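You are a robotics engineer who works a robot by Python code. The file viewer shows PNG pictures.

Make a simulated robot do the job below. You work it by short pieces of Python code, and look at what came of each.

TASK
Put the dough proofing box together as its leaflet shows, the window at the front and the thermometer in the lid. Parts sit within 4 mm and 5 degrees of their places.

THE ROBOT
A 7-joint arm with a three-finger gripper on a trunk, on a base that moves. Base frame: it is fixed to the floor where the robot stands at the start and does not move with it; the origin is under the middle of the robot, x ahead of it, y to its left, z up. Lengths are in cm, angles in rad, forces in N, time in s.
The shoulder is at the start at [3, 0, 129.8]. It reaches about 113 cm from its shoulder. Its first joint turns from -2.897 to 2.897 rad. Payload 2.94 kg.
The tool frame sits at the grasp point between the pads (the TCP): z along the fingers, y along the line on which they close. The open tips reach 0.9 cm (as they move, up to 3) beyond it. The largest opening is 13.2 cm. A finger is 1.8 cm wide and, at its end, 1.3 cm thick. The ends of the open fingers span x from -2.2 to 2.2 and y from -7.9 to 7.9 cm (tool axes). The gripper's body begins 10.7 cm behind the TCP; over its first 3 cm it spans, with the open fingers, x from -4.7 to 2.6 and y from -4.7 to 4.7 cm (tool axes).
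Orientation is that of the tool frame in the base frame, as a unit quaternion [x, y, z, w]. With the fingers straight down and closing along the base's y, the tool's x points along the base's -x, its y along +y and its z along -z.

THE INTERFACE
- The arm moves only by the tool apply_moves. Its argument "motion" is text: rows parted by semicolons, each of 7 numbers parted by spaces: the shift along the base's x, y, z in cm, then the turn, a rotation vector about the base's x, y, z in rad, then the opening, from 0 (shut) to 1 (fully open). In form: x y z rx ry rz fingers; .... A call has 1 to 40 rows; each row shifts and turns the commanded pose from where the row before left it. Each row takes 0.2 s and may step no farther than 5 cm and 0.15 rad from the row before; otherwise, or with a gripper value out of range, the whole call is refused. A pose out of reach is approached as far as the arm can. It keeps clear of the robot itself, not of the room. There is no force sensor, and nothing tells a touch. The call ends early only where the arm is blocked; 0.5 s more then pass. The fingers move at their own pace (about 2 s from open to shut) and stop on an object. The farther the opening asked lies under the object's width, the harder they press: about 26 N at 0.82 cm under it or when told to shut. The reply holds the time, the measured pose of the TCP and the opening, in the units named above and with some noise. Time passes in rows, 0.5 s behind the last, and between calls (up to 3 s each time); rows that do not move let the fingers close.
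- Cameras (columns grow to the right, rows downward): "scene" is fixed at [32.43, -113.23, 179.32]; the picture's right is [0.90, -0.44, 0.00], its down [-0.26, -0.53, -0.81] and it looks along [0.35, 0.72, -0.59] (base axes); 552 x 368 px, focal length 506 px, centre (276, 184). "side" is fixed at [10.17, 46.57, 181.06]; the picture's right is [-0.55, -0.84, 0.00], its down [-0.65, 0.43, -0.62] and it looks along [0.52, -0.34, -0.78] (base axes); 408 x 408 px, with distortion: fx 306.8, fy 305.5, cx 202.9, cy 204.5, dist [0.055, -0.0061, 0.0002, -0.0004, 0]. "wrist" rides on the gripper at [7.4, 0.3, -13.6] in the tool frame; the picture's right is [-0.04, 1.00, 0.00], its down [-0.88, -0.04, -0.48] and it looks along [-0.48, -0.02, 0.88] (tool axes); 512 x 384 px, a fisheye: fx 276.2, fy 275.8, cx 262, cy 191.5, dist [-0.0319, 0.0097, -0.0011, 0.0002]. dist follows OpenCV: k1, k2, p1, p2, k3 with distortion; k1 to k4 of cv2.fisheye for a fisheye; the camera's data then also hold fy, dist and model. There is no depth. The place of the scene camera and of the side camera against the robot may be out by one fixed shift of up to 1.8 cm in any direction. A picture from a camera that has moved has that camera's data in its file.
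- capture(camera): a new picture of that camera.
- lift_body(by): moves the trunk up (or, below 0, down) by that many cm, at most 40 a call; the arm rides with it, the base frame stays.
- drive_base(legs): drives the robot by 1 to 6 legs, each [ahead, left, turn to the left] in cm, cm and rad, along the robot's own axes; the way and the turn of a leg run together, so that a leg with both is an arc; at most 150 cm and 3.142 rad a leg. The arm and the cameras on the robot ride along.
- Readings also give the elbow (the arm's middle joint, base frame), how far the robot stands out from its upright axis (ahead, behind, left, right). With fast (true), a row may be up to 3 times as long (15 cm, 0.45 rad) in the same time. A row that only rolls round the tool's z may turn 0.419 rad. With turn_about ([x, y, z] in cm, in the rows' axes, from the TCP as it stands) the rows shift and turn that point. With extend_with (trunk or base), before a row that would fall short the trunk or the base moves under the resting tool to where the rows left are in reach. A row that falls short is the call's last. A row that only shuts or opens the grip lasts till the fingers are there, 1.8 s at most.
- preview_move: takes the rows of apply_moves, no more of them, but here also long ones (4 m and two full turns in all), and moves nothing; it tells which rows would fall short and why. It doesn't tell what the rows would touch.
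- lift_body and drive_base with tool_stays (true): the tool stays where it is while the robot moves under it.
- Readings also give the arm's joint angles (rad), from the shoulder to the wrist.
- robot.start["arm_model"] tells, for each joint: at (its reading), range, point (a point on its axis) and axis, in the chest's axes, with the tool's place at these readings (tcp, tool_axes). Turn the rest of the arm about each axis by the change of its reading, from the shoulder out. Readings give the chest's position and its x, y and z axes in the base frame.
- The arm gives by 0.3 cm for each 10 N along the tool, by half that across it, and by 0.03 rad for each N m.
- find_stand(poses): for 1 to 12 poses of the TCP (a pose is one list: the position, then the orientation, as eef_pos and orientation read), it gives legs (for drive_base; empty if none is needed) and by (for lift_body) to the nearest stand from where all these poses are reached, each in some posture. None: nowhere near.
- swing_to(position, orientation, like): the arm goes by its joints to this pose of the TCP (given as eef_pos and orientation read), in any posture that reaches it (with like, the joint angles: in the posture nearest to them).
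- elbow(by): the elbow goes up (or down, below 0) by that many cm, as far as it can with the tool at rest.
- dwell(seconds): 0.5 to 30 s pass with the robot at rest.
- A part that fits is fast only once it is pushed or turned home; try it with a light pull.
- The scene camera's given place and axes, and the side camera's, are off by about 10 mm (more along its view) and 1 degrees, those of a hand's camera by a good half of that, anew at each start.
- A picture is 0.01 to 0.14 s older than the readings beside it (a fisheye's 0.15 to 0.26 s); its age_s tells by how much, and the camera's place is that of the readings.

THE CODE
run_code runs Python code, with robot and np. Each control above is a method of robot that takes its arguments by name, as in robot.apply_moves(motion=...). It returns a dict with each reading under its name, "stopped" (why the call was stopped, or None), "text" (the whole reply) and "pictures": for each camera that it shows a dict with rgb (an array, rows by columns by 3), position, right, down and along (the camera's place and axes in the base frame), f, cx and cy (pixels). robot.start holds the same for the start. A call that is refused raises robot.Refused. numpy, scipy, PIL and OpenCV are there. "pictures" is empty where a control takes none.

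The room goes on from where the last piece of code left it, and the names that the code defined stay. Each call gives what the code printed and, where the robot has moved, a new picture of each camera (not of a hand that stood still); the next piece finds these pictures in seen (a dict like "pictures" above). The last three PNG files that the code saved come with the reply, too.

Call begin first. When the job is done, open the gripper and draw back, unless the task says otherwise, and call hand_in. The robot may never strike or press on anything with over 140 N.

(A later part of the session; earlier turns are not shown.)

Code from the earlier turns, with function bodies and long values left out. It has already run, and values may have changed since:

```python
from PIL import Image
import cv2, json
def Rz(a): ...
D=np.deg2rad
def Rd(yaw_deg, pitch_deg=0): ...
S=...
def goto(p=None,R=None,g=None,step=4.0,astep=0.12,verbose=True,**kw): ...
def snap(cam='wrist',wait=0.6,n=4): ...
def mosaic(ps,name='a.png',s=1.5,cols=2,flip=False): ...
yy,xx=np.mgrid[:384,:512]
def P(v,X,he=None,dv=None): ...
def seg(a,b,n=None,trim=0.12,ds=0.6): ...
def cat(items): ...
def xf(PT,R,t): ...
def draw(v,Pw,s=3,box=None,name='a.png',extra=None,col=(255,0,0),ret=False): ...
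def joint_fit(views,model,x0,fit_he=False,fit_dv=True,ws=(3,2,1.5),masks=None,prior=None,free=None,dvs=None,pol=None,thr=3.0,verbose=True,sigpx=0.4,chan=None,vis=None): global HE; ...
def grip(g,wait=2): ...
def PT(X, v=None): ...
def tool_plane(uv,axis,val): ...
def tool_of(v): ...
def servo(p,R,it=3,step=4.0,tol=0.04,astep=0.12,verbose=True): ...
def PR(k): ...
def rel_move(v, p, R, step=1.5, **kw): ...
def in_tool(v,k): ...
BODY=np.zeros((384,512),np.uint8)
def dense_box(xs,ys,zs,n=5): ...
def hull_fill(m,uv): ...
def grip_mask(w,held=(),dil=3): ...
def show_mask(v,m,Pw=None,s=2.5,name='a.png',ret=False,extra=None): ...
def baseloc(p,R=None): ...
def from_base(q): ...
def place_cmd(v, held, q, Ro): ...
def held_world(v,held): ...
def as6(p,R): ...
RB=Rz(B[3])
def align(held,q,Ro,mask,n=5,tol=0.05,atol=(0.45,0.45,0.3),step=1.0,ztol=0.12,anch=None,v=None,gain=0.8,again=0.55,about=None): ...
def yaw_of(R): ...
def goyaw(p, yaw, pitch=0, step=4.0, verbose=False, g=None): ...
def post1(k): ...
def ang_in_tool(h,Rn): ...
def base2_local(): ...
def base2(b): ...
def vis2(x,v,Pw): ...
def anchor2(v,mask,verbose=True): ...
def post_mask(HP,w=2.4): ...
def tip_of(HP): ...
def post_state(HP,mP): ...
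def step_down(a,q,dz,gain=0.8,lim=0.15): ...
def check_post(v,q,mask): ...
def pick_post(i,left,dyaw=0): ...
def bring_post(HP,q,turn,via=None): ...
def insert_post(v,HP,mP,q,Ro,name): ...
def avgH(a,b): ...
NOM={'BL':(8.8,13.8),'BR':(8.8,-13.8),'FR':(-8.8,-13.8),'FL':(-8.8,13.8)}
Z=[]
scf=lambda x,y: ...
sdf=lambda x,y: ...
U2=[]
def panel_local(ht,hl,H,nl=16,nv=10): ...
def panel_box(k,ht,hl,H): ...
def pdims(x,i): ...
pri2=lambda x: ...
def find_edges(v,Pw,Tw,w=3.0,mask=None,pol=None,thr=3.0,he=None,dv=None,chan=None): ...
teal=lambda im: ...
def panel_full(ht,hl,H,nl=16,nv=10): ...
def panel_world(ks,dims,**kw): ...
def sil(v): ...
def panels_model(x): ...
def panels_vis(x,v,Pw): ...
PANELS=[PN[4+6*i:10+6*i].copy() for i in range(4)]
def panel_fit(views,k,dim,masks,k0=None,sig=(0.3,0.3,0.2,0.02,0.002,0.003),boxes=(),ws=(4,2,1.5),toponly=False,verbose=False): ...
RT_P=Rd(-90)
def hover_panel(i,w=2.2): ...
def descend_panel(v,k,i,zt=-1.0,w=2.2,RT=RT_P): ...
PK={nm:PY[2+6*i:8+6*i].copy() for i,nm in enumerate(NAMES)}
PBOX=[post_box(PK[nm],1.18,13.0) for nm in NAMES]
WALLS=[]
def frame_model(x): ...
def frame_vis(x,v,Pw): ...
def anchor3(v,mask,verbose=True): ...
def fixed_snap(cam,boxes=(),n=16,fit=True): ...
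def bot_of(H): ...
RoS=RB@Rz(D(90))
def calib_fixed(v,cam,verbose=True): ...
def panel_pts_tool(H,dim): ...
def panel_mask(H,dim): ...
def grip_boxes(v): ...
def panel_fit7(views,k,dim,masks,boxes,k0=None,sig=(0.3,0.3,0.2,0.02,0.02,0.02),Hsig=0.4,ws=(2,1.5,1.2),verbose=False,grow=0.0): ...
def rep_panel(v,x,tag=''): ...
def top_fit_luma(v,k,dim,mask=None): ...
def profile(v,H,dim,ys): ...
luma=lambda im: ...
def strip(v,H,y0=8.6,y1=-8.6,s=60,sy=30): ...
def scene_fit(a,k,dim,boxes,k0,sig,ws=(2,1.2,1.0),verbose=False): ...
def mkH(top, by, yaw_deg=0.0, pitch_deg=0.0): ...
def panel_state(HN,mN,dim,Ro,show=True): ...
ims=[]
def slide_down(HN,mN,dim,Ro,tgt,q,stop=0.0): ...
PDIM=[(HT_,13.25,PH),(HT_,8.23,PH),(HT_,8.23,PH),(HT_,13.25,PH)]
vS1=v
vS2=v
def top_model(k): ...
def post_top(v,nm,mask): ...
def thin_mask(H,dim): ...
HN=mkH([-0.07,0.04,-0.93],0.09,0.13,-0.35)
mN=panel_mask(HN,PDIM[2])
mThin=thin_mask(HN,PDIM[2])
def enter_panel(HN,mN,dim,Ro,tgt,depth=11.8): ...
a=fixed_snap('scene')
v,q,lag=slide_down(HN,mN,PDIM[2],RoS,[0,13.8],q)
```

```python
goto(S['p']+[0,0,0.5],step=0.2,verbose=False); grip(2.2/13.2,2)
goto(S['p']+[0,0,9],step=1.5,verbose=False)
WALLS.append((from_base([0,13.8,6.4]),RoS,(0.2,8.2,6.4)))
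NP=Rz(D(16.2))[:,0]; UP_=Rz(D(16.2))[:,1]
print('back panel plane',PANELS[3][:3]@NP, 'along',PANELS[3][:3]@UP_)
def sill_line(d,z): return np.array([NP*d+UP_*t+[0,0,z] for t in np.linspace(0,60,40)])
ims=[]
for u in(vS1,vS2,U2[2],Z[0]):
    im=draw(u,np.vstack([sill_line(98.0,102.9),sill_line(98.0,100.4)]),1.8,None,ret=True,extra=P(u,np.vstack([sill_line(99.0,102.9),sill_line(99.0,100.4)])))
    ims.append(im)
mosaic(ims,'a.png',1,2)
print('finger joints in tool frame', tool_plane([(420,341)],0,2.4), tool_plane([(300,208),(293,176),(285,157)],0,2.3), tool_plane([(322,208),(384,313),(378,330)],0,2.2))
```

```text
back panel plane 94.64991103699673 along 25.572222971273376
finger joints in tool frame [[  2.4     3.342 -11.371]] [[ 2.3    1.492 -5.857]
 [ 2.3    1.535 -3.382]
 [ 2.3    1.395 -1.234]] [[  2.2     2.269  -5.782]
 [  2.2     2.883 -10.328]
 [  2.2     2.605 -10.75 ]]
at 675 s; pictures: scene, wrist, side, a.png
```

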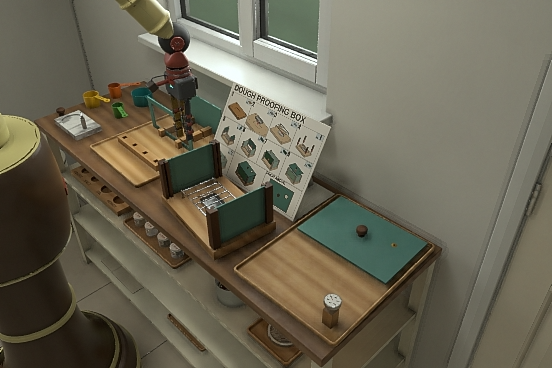

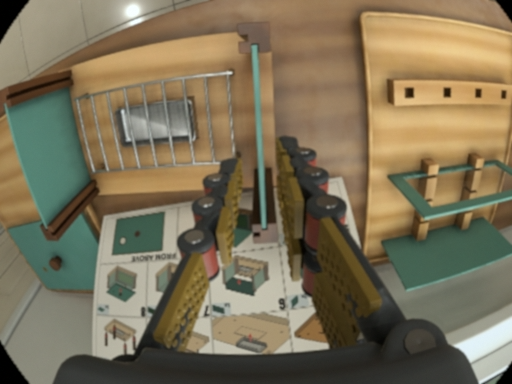

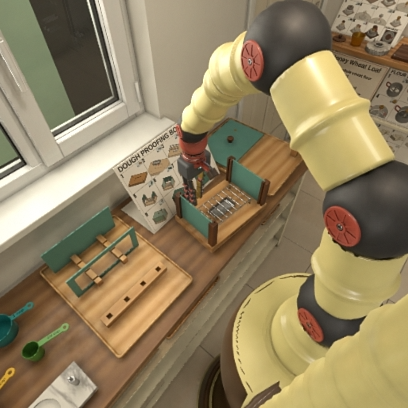

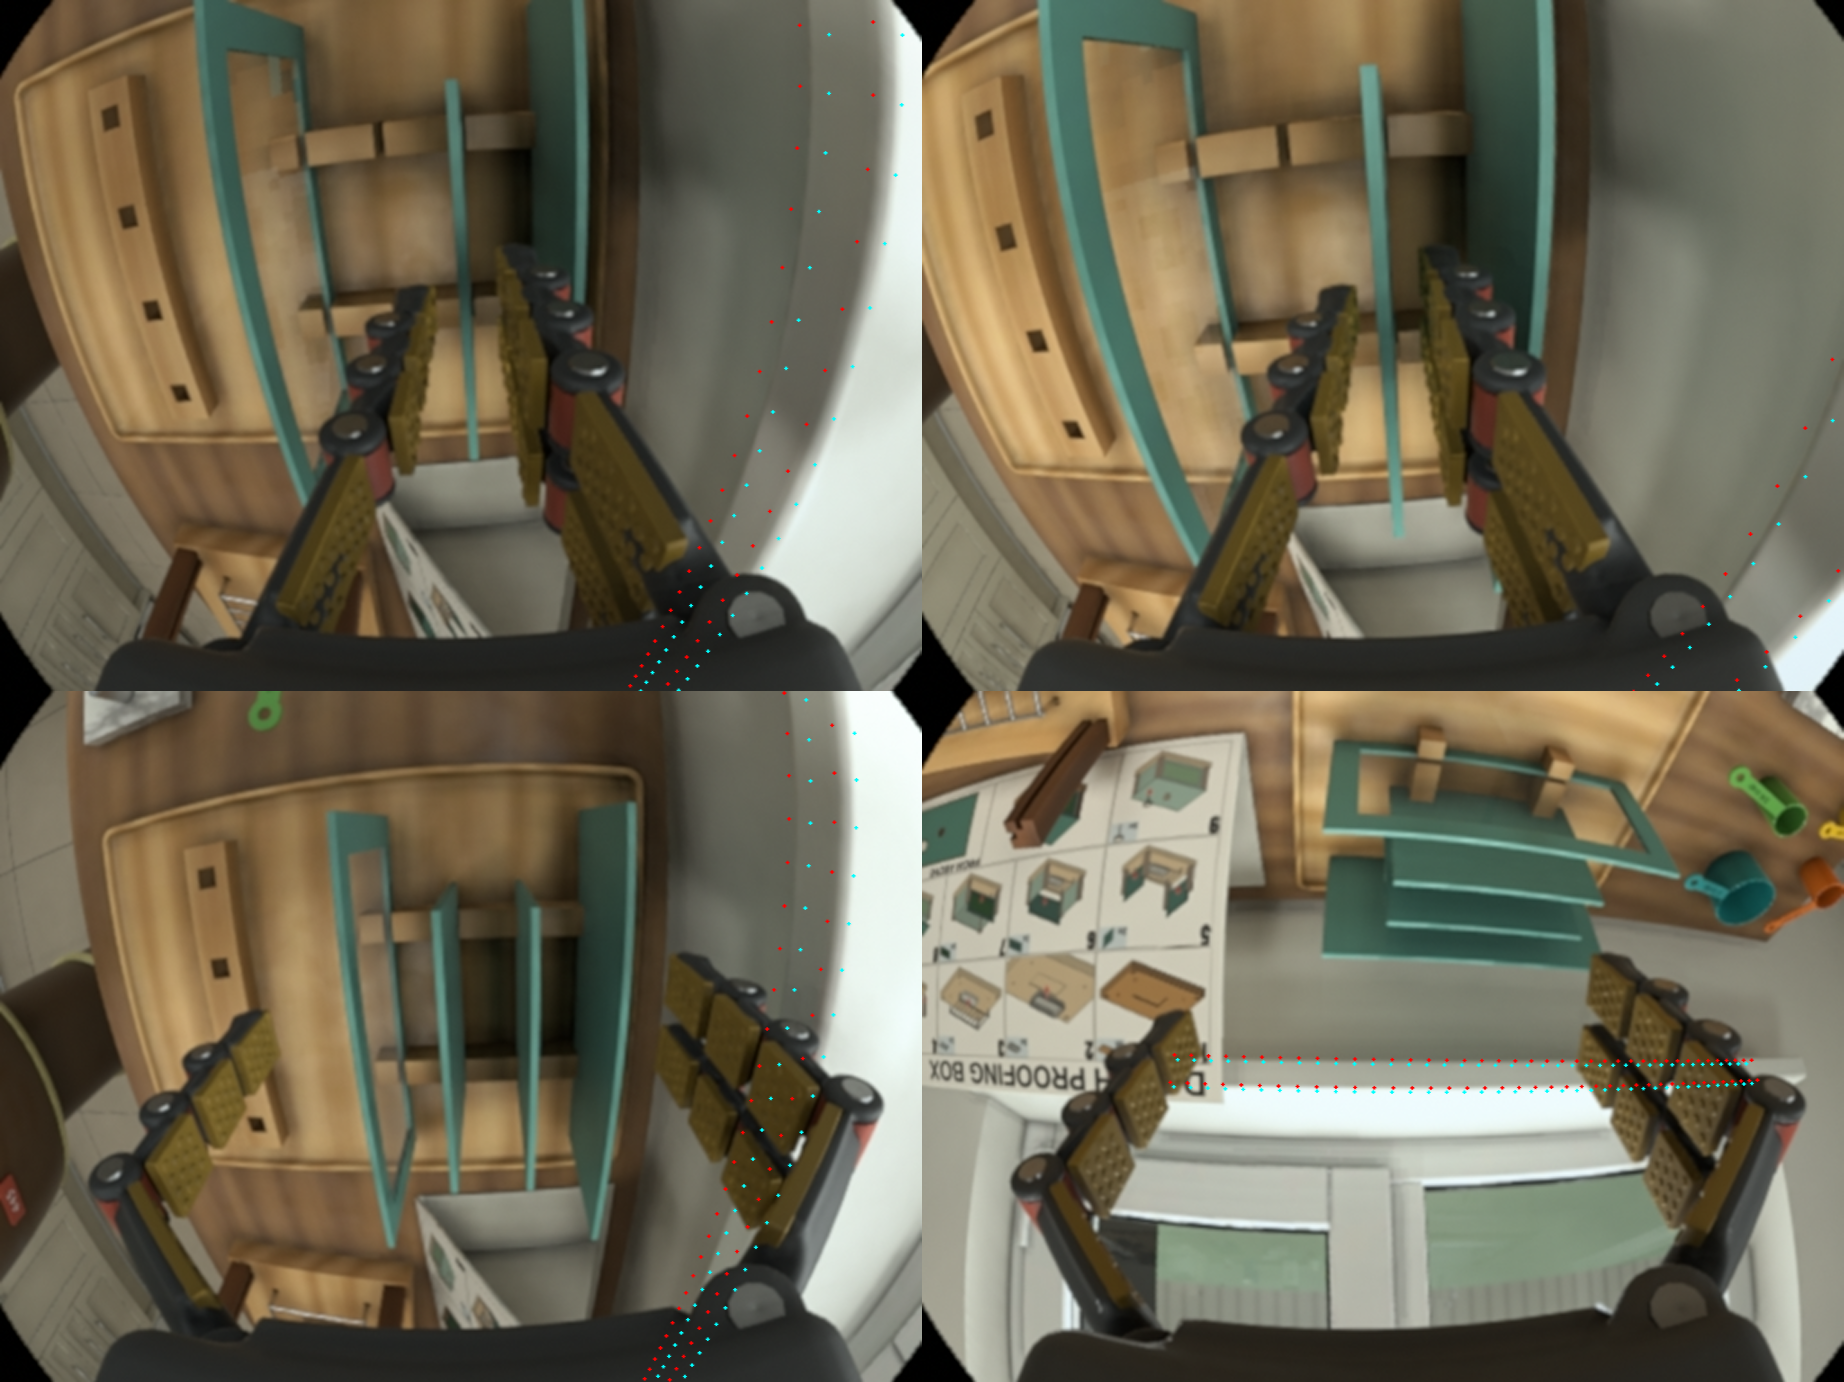

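```python
goto(S['p']*[1,1,0]+[0,0,104],verbose=False)
goyaw([72,44,104],-73.8)
v,k=hover_panel(3,1.6)
vS3=v
im=draw(v,np.vstack([sill_line(98.0,102.9),sill_line(98.0,100.4),v['dots']]),3,None,ret=True,extra=P(v,np.vstack([sill_line(99.0,102.9),sill_line(99.0,100.4)])))
Image.fromarray(im).save('a.png')
```

```text
servo at [83.82  50.827 96.876] err [ 0.192 -0.101  0.022] [-0.1   0.06 -0.18] eef [83.54, 50.82, 96.67] q [-0.443, 0.843, 0.471, 0.897, -0.009, 0.892, 1.74]
[83.72  50.861 92.877] [16.012 -1.83  -0.01 ] (47, 0.35) in tool [ 0.081 -0.192  4.106] [-0.08   0.188 -0.084]
at 682 s; pictures: scene, wrist, side, a.png
```

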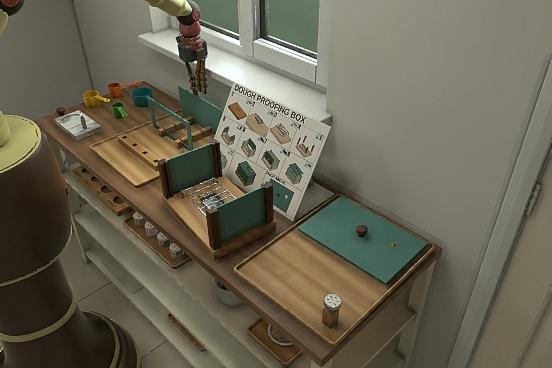

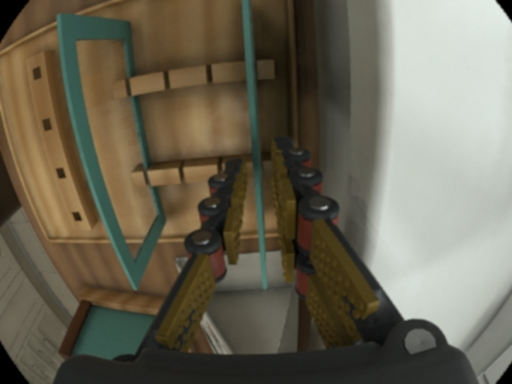

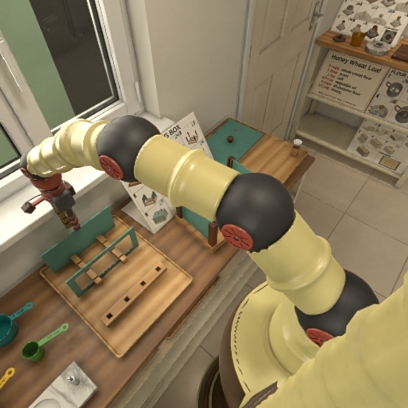

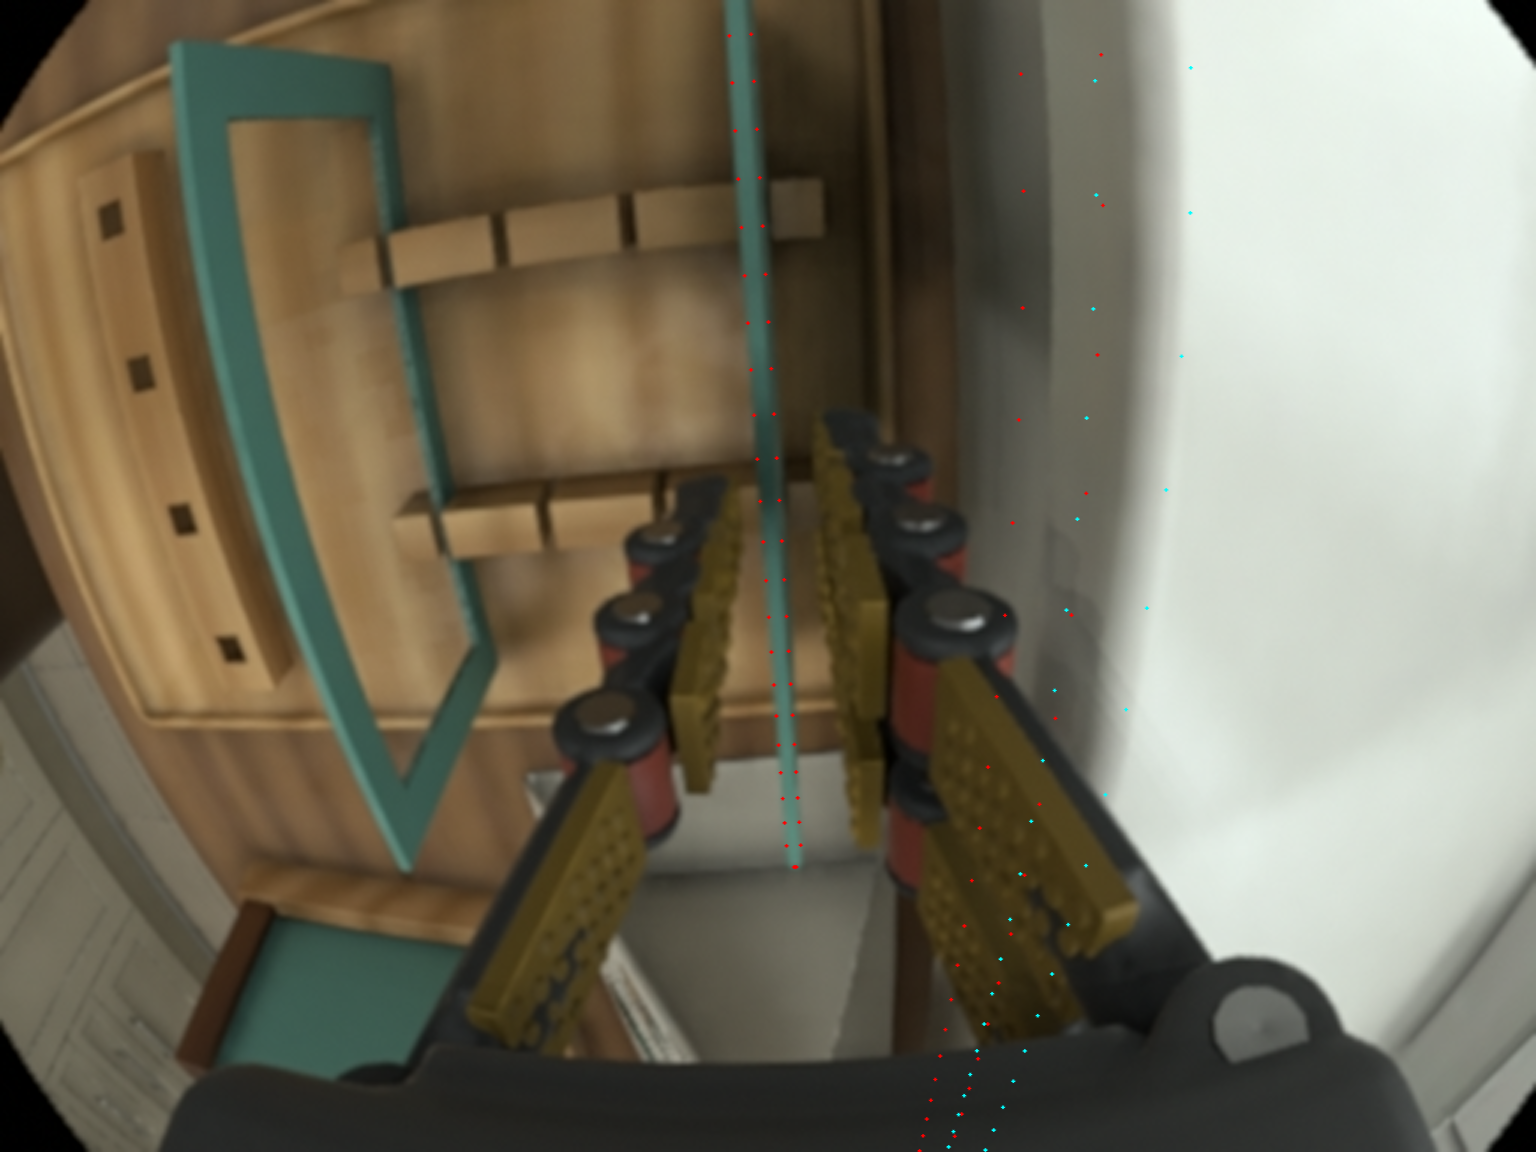

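```python
def descend_panel2(v,k,i,zt,off,w,pre=None):
    for it in range(5):
        z=pre if (it==0 and pre is not None) else zt
        tgt=k[:3]+PR(k)@[0,off,z]; pc,Rc=tool_of(v)
        if it<=(1 if pre is not None else 0): rel_move(v,tgt,PR(k)@RT_P if it==0 else Rc,step=1.0,verbose=False)
        else: rel_move(v,pc+0.85*(tgt-pc),Rc,step=1.0,verbose=False)
        v=snap(); k=panel_fit([v],k,PDIM[i],[grip_mask(w,dil=0)&(yy<200)|(BODY>0)&(yy>346)],k0=PANELS[i],toponly=True,sig=(0.2,0.2,0.12,0.02,0.002,0.002)); h=in_tool(v,k)
        print(k[:3],np.rad2deg(k[3:]),v['q'],'in tool',h[0],ang_in_tool(h,RT_P.T),'eef',v['read']['eef_pos'])
        if z==zt and abs(h[0][0]+off)<0.25 and abs(h[0][1])<0.06 and abs(h[0][2]-zt)<0.2: break
    return v,k,h
v,k,h=descend_panel2(v,k,3,0.8,4.2,1.6,pre=3.6); vb=v
im=draw(v,np.vstack([v['dots']]),3,None,ret=True,extra=P(v,np.vstack([sill_line(98.4,102.9),sill_line(98.4,100.4)])))
Image.fromarray(im).save('a.png')
```

```text
[83.686 51.004 92.693] [16.128 -1.83  -0.022] (54, 0.22) in tool [-4.023 -0.055  3.54 ] [ 0.172 -0.171 -0.154] eef [82.4, 54.75, 96.38]
[83.58  50.797 92.677] [16.148 -1.831 -0.064] (54, 0.29) in tool [-4.195  0.129  0.94 ] [ 0.222 -0.166 -0.222] eef [82.15, 54.84, 93.69]
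[83.575 50.941 92.625] [16.099 -1.831 -0.032] (54, 0.23) in tool [-4.246  0.045  0.814] [ 0.139 -0.153 -0.188] eef [82.27, 54.96, 93.65]
at 688 s; pictures: scene, wrist, side, a.png
```

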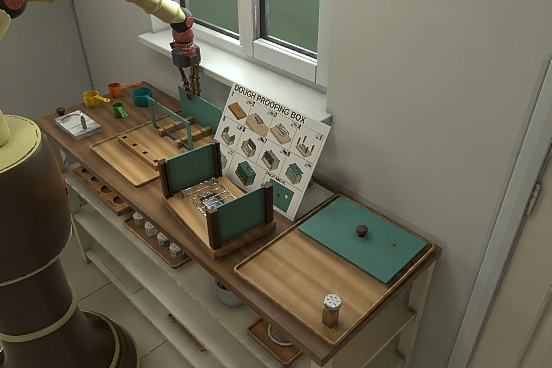

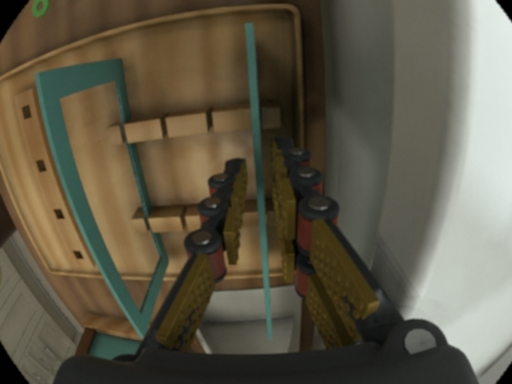

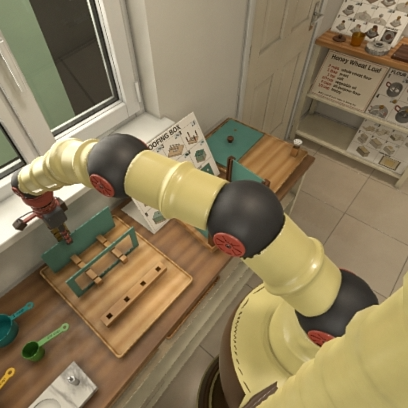

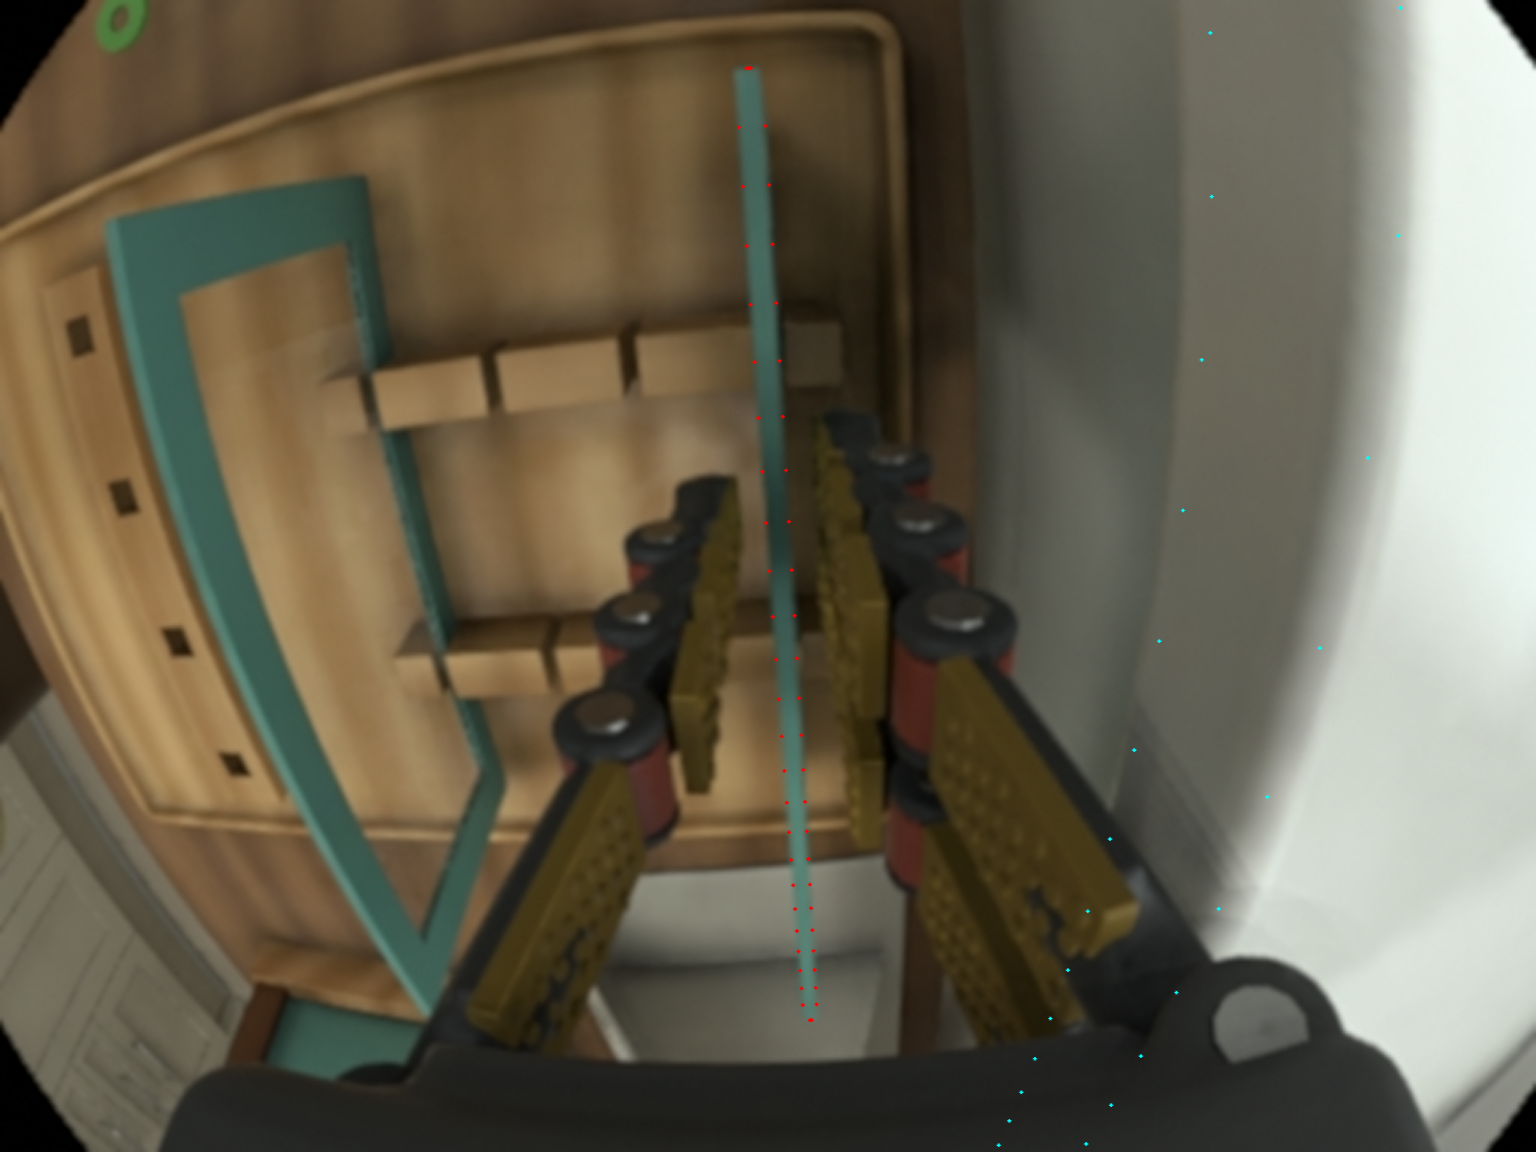

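```python
MB=(BODY>0)&(yy>346)
r=grip(0,4); print('opening',r['opening'])
va=snap(); k=panel_fit([va],k,PDIM[3],[MB],toponly=True,sig=(0.15,0.15,0.1,0.02,0.002,0.002)); HN0=in_tool(va,k); print(va['q'],HN0[0],ang_in_tool(HN0,RT_P.T))
def refit_held(v,H,dim,sig=(0.15,0.15,0.02,0.02,0.002,0.02)):
    k=as6(*held_world(v,H)); k=panel_fit([v],k,dim,[MB],toponly=True,sig=sig,ws=(3,1.5)); h=in_tool(v,k); print(v['q'],h[0].round(3),ang_in_tool(h,RT_P.T).round(2),'ends px',P(v,k[:3]+np.array([[0,dim[1],0],[0,-dim[1],0]])@PR(k).T).ravel().round(2)); return h
h=refit_held(va,HN0,PDIM[3])
up_=PR(k)@[0,0,1]
goto(S['p']+up_*3,step=0.5,verbose=False); vc=snap(); h=refit_held(vc,HN0,PDIM[3])
goto(S['p']+up_*4-NP*1.0,step=1.0,verbose=False); vd=snap(); h=refit_held(vd,HN0,PDIM[3])
mosaic([strip(u,(np.array([-4.24,0,HN0[0][2]]),RT_P.T),13.8,-13.8,sy=40) for u in(vb,va,vc,vd)],'a.png',1,4)
```

```text
opening 0.41
(53, 0.29) [-4.237  0.01   0.771] [ 0.118 -0.125  0.209]
(53, 0.29) [-4.238  0.01   0.77 ] [ 0.12 -0.12  0.21] ends px [250.11  21.87 268.49 339.91]
(54, 0.32) [-4.243  0.009  0.773] [ 0.12 -0.07  0.25] ends px [250.28  21.93 268.39 339.82]
(53, 0.22) [-4.234  0.01   0.774] [ 0.12 -0.15  0.27] ends px [250.4   21.82 268.36 339.91]
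at 695 s; pictures: scene, wrist, side, a.png
```

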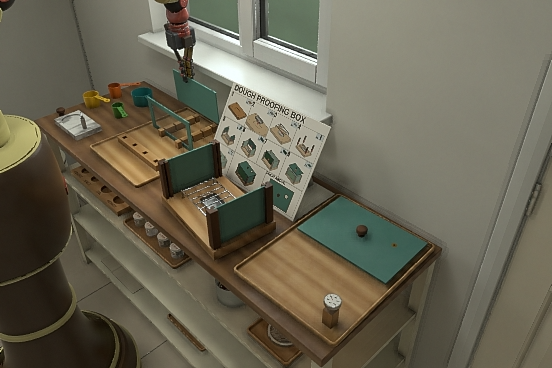

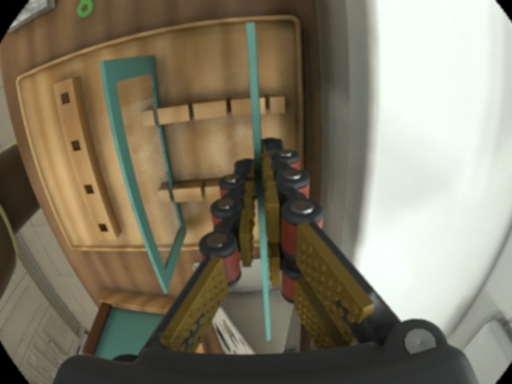

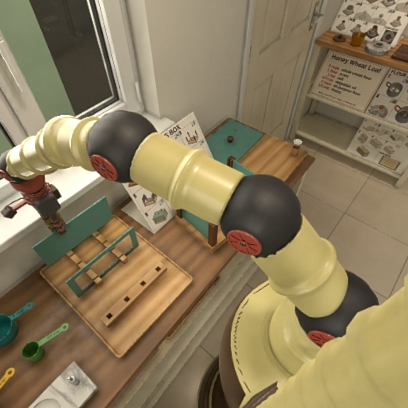

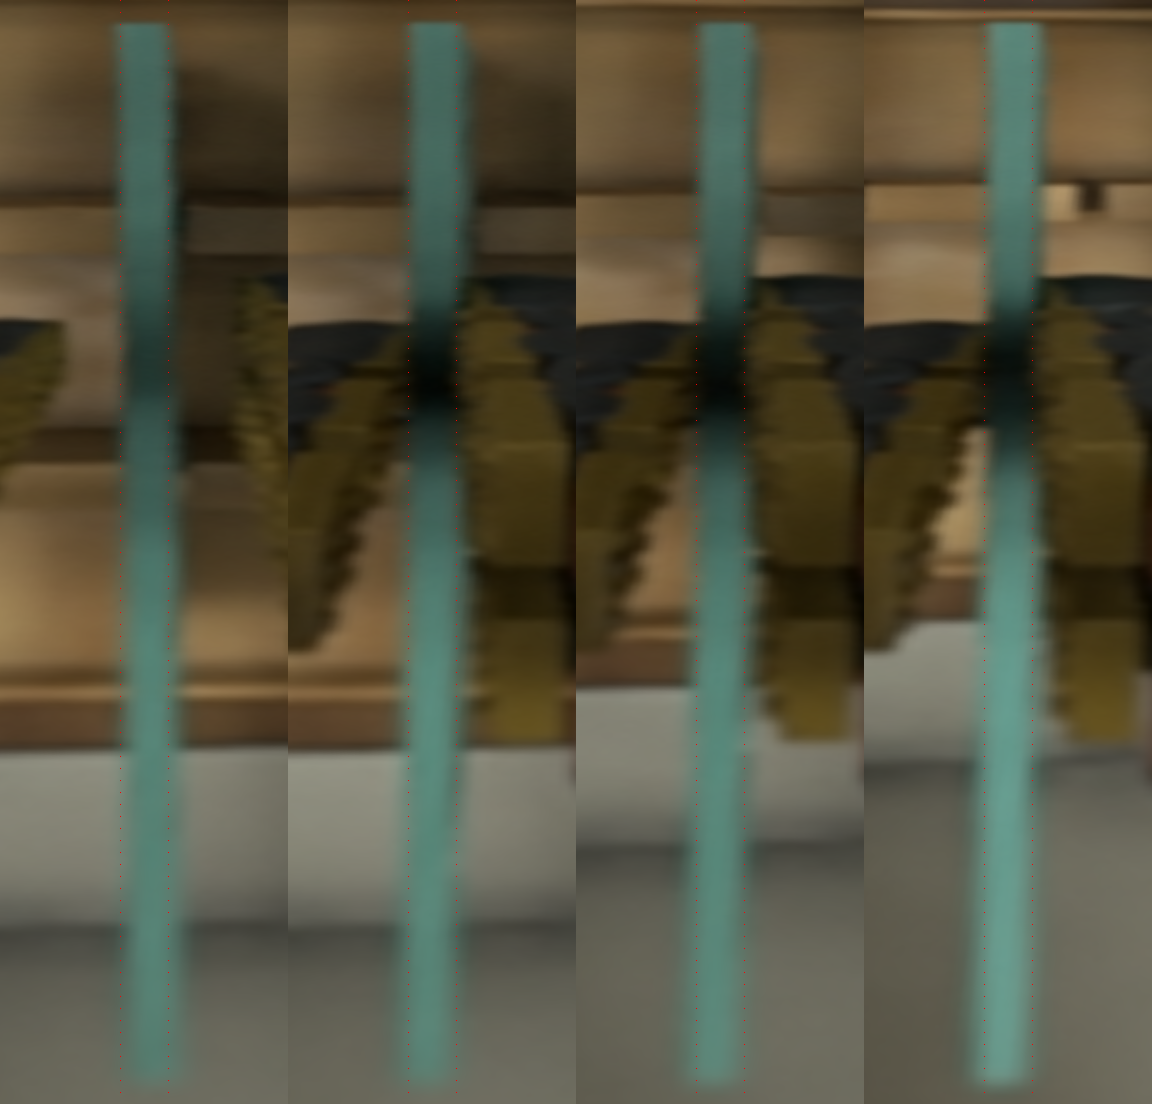

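```python
HN=mkH([-4.238,0.01,0.772],0.06,0.23,-0.12)
goto(S['p']+[0,0,4]-NP*2,step=2,verbose=False)
goto(S['p']*[1,1,0]+[0,0,113]-NP*3,Rd(-73.8),step=3,verbose=False)
goto([69,48,113],Rd(-76),step=3,verbose=False)
RoB=RB.copy()
p,R=place_cmd(None,bot_of(HN),[8.8,0,15.0],RoB); print(p,yaw_of(R))
goto([72,12,113],R,step=3,verbose=False)
goto([p[0],p[1],113],R,step=2,verbose=False); servo(p,R,it=1)
mN=panel_mask(HN,PDIM[3]); mThin=thin_mask(HN,PDIM[3]); v,q,ang,h=panel_state(HN,mN,PDIM[3],RoB)
h=refit_held(v,HN,PDIM[3]); print('near post',post_top(v,'BL',mThin))
show_mask(v,mN,frame_model(0)[0][frame_vis(0,v,frame_model(0)[0])],3,'b.png')
```

```text
[ 78.053   5.71  111.093] -79.70609467896371
servo at [ 77.928   5.626 110.927] err [-0.125 -0.084 -0.166] [-0.17 -0.24 -0.1 ] eef [77.81, 5.59, 110.89] q [0.195, 0.38, 0.548, 1.295, 0.0, 0.913, 1.196]
 bottom [ 8.75 -0.11 14.93] [-0.25 -0.16 -0.14] | top in tool [-4.23  0.02  0.78] yaw 0.26 cmd z 111.2 eef z 110.89 dv [ 0.02 -0.01  0.07]
(52, 0.23) [-4.228  0.016  0.773] [-0.22 -0.12  0.26] ends px [250.49  21.68 268.42 339.84]
near post [0.051 0.048]
at 706 s; pictures: scene, wrist, side, b.png
```

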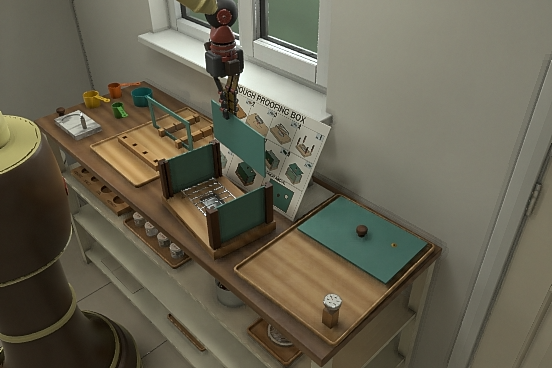

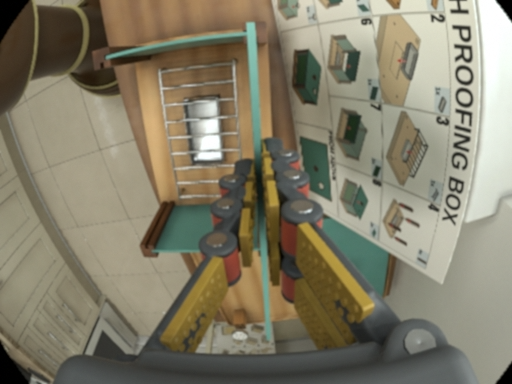

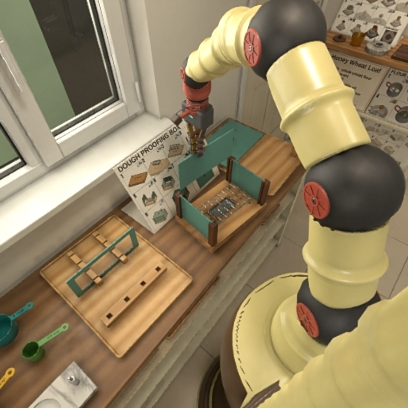

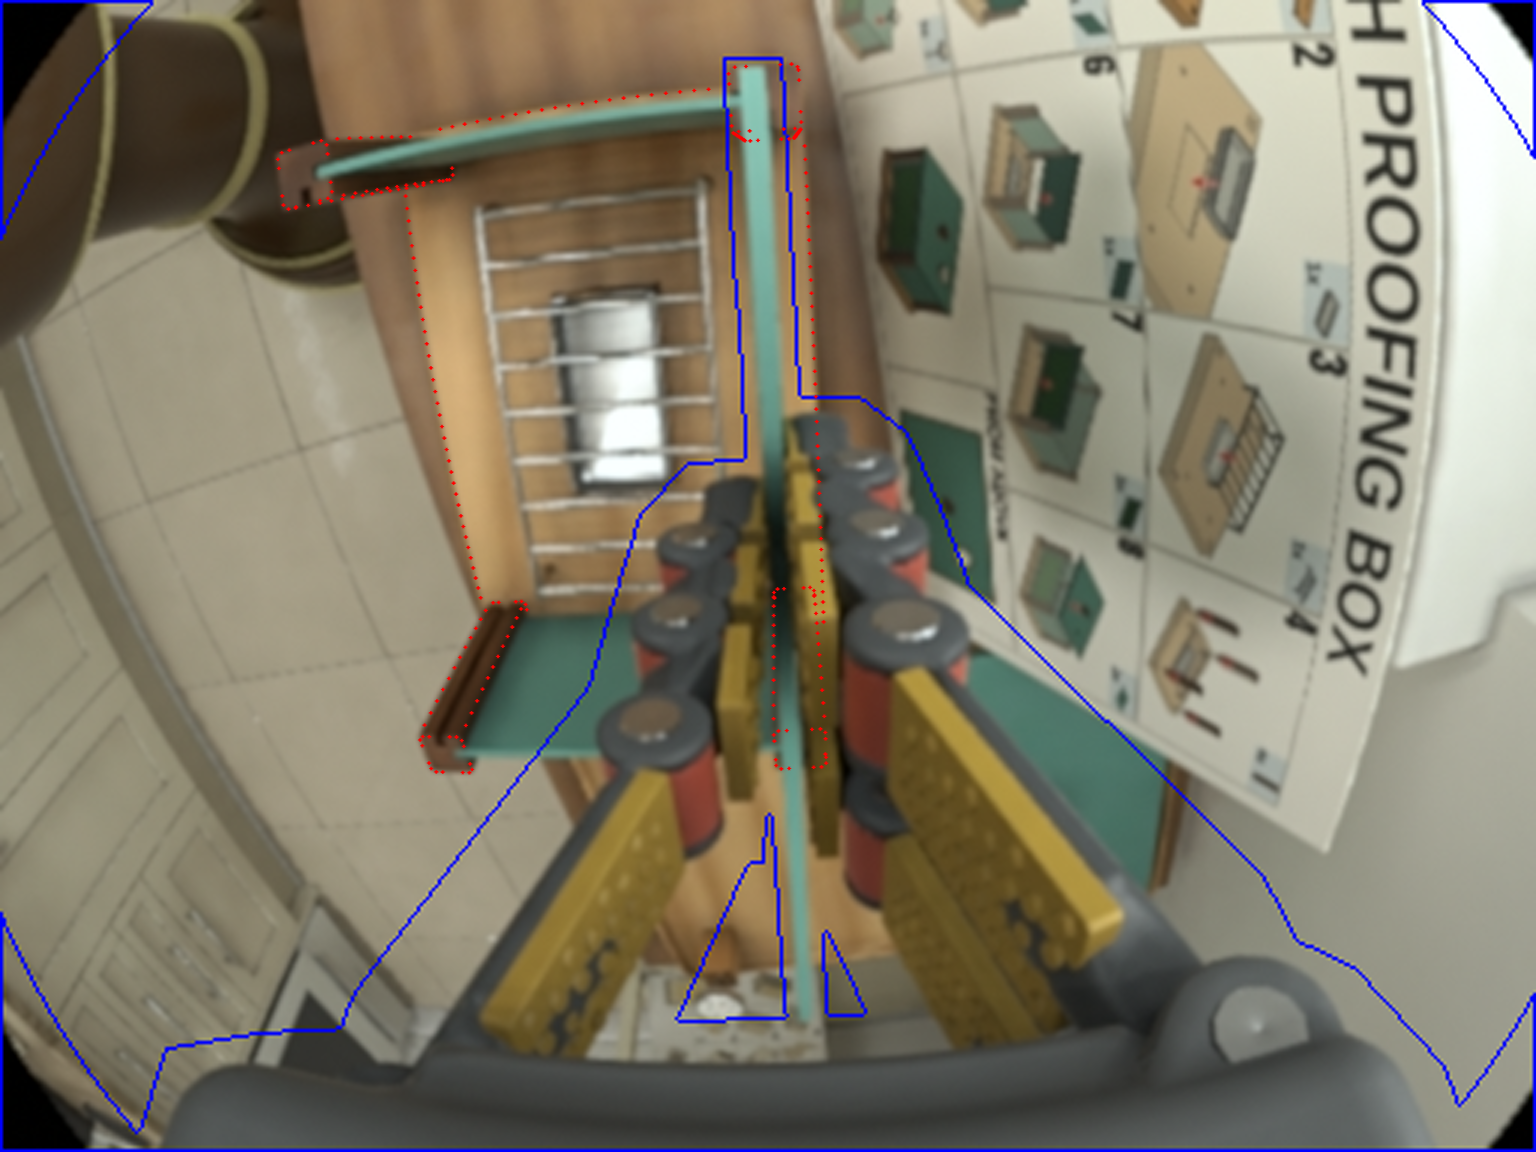

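```python
v=align(bot_of(HN),[8.82,0.02,13.45],RoB,mN,n=6,tol=0.05,atol=(0.3,0.45,0.14),anch=anchor3,again=0.5)
print('near post',post_top(v,'BL',mThin))
k=as6(*held_world(v,HN)); a=fixed_snap('scene',grip_boxes(v)+[panel_box(k,*PDIM[3])])
x=scene_fit(a,k,(0.2,13.2,12.82),grip_boxes(v)+PBOX+WALLS,k,[0.03,0.03,0.05,0.003,0.03,0.005,0.05,0.05],verbose=True); rep_panel(v,x)
draw(a,a['dots'],10,(195,95,290,205),'b.png'); draw(v,None,10,(225,5,285,75),'a.png')
```

```text
align 0 err [-0.07  -0.127  1.483] [-0.24 -0.16 -0.14] dv [ 0.02 -0.    0.08]
 align 1 err [-0.07  -0.022  0.079] [-0.24 -0.1  -0.16] dv [-0.02  0.02  0.01]
 align 2 err [-0.035  0.002  0.079] [-0.25 -0.09 -0.17] dv [-0.03  0.01  0.02]
 align 3 err [0.001 0.03  0.082] [-0.21 -0.12 -0.13] dv [ 0.11 -0.   -0.02]
near post [0.035 0.036]
fit [ 78.791   1.642 108.857   0.173   0.001  -0.002  12.808  -0.007] 
 sd [0.022 0.028 0.044 0.002 0.003 0.003 0.044 0.018] 
 n,rms [(93, 0.2)]
 H 12.81 top in tool [-4.234  0.009  0.76 ] ang [-0.05 -0.01  0.24] bottom in tool [-4.237  0.021 13.567] bottom base [ 8.782  0.077 13.557]
at 710 s; pictures: scene, wrist, side, b.png, a.png
```

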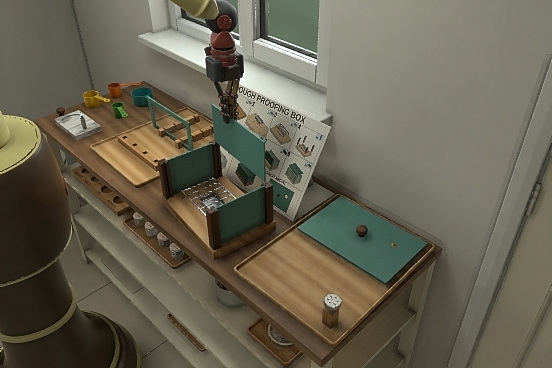

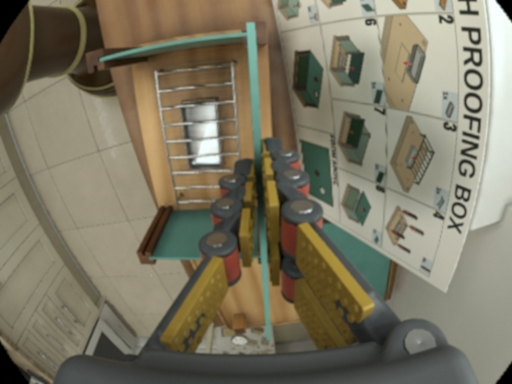

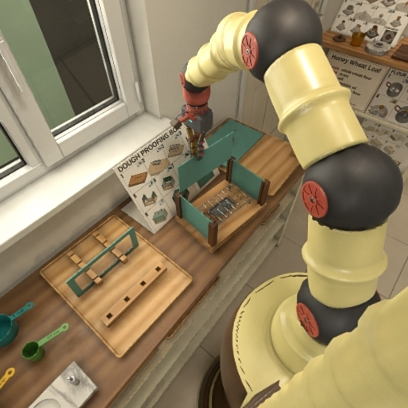

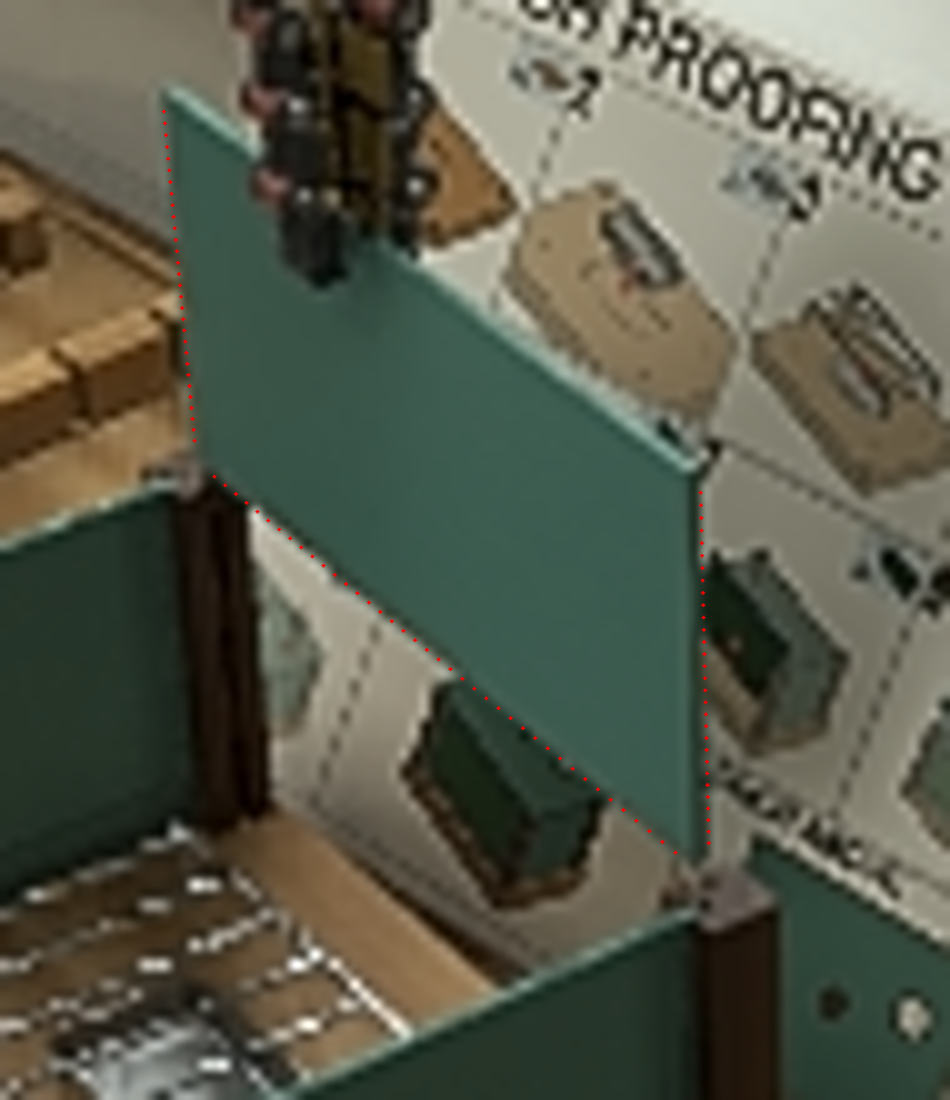

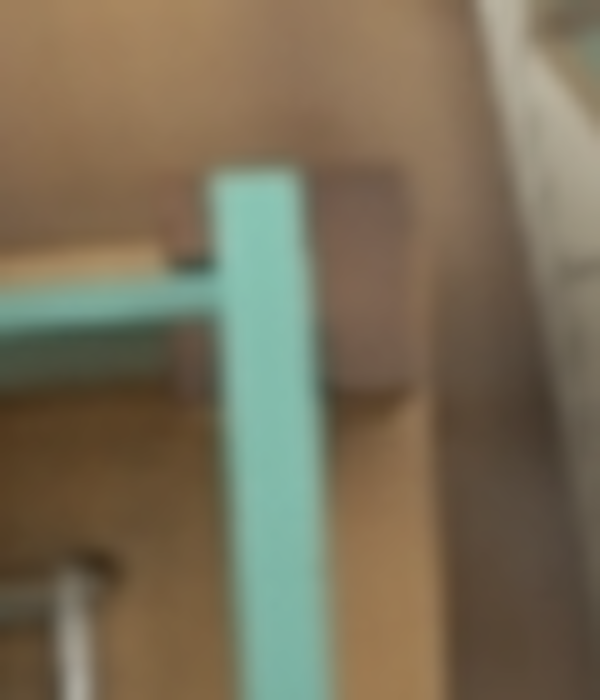

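```python
v,q,lag=enter_panel(HN,mN,PDIM[3],RoB,[8.83,0.02])
mosaic([u['rgb'][10:65,235:280] for u in S['ims'][-8:]],'a.png',7,4)
a=fixed_snap('scene'); draw(a,None,10,(195,105,290,205),'b.png')
```

```text
bottom [ 8.82  0.05 13.53] [-0.22 -0.12 -0.13] | top in tool [-4.22  0.02  0.81] yaw 0.27 cmd z 109.61 eef z 109.48 dv [ 0.11  0.   -0.01]
 bottom [ 8.89 -0.06 13.2 ] [-0.12 -0.19 -0.22] | top in tool [-4.22  0.01  0.81] yaw 0.27 cmd z 109.39 eef z 109.16 dv [-0.01 -0.05  0.08]
 bottom [ 8.79  0.04 13.2 ] [-0.13 -0.14 -0.17] | top in tool [-4.22  0.02  0.82] yaw 0.27 cmd z 109.39 eef z 109.22 dv [ 0.17 -0.08  0.15]
 bottom [ 8.83  0.01 13.11] [-0.13 -0.06 -0.14] | top in tool [-4.22  0.01  0.81] yaw 0.27 cmd z 109.17 eef z 109.16 dv [ 0.17  0.15 -0.02]
 bottom [ 8.78  0.06 12.85] [-0.2  -0.15 -0.13] | top in tool [-4.22  0.02  0.8 ] yaw 0.27 cmd z 108.95 eef z 108.77 dv [-0.01 -0.01  0.08]
 bottom [ 8.86  0.11 12.66] [-0.16 -0.17 -0.17] | top in tool [-4.22  0.02  0.79] yaw 0.26 cmd z 108.73 eef z 108.7 dv [0.08 0.08 0.22]
 bottom [ 8.85  0.06 12.45] [-0.19 -0.16 -0.12] | top in tool [-4.22  0.02  0.79] yaw 0.26 cmd z 108.51 eef z 108.41 dv [ 0.14 -0.02  0.02]
 bottom [ 8.87  0.02 12.23] [-0.2  -0.15 -0.17] | top in tool [-4.22  0.02  0.79] yaw 0.26 cmd z 108.29 eef z 108.21 dv [-0.09 -0.01  0.04]
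 bottom [ 8.78  0.14 12.01] [-0.18 -0.07 -0.16] | top in tool [-4.22  0.02  0.78] yaw 0.27 cmd z 108.07 eef z 107.94 dv [0.13 0.08 0.  ]
 bottom [ 8.84 -0.04 11.77] [-0.18 -0.12 -0.2 ] | top in tool [-4.22  0.01  0.78] yaw 0.26 cmd z 107.85 eef z 107.74 dv [ 0.11 -0.13  0.04]
at 723 s; pictures: scene, wrist, side, a.png, b.png
```

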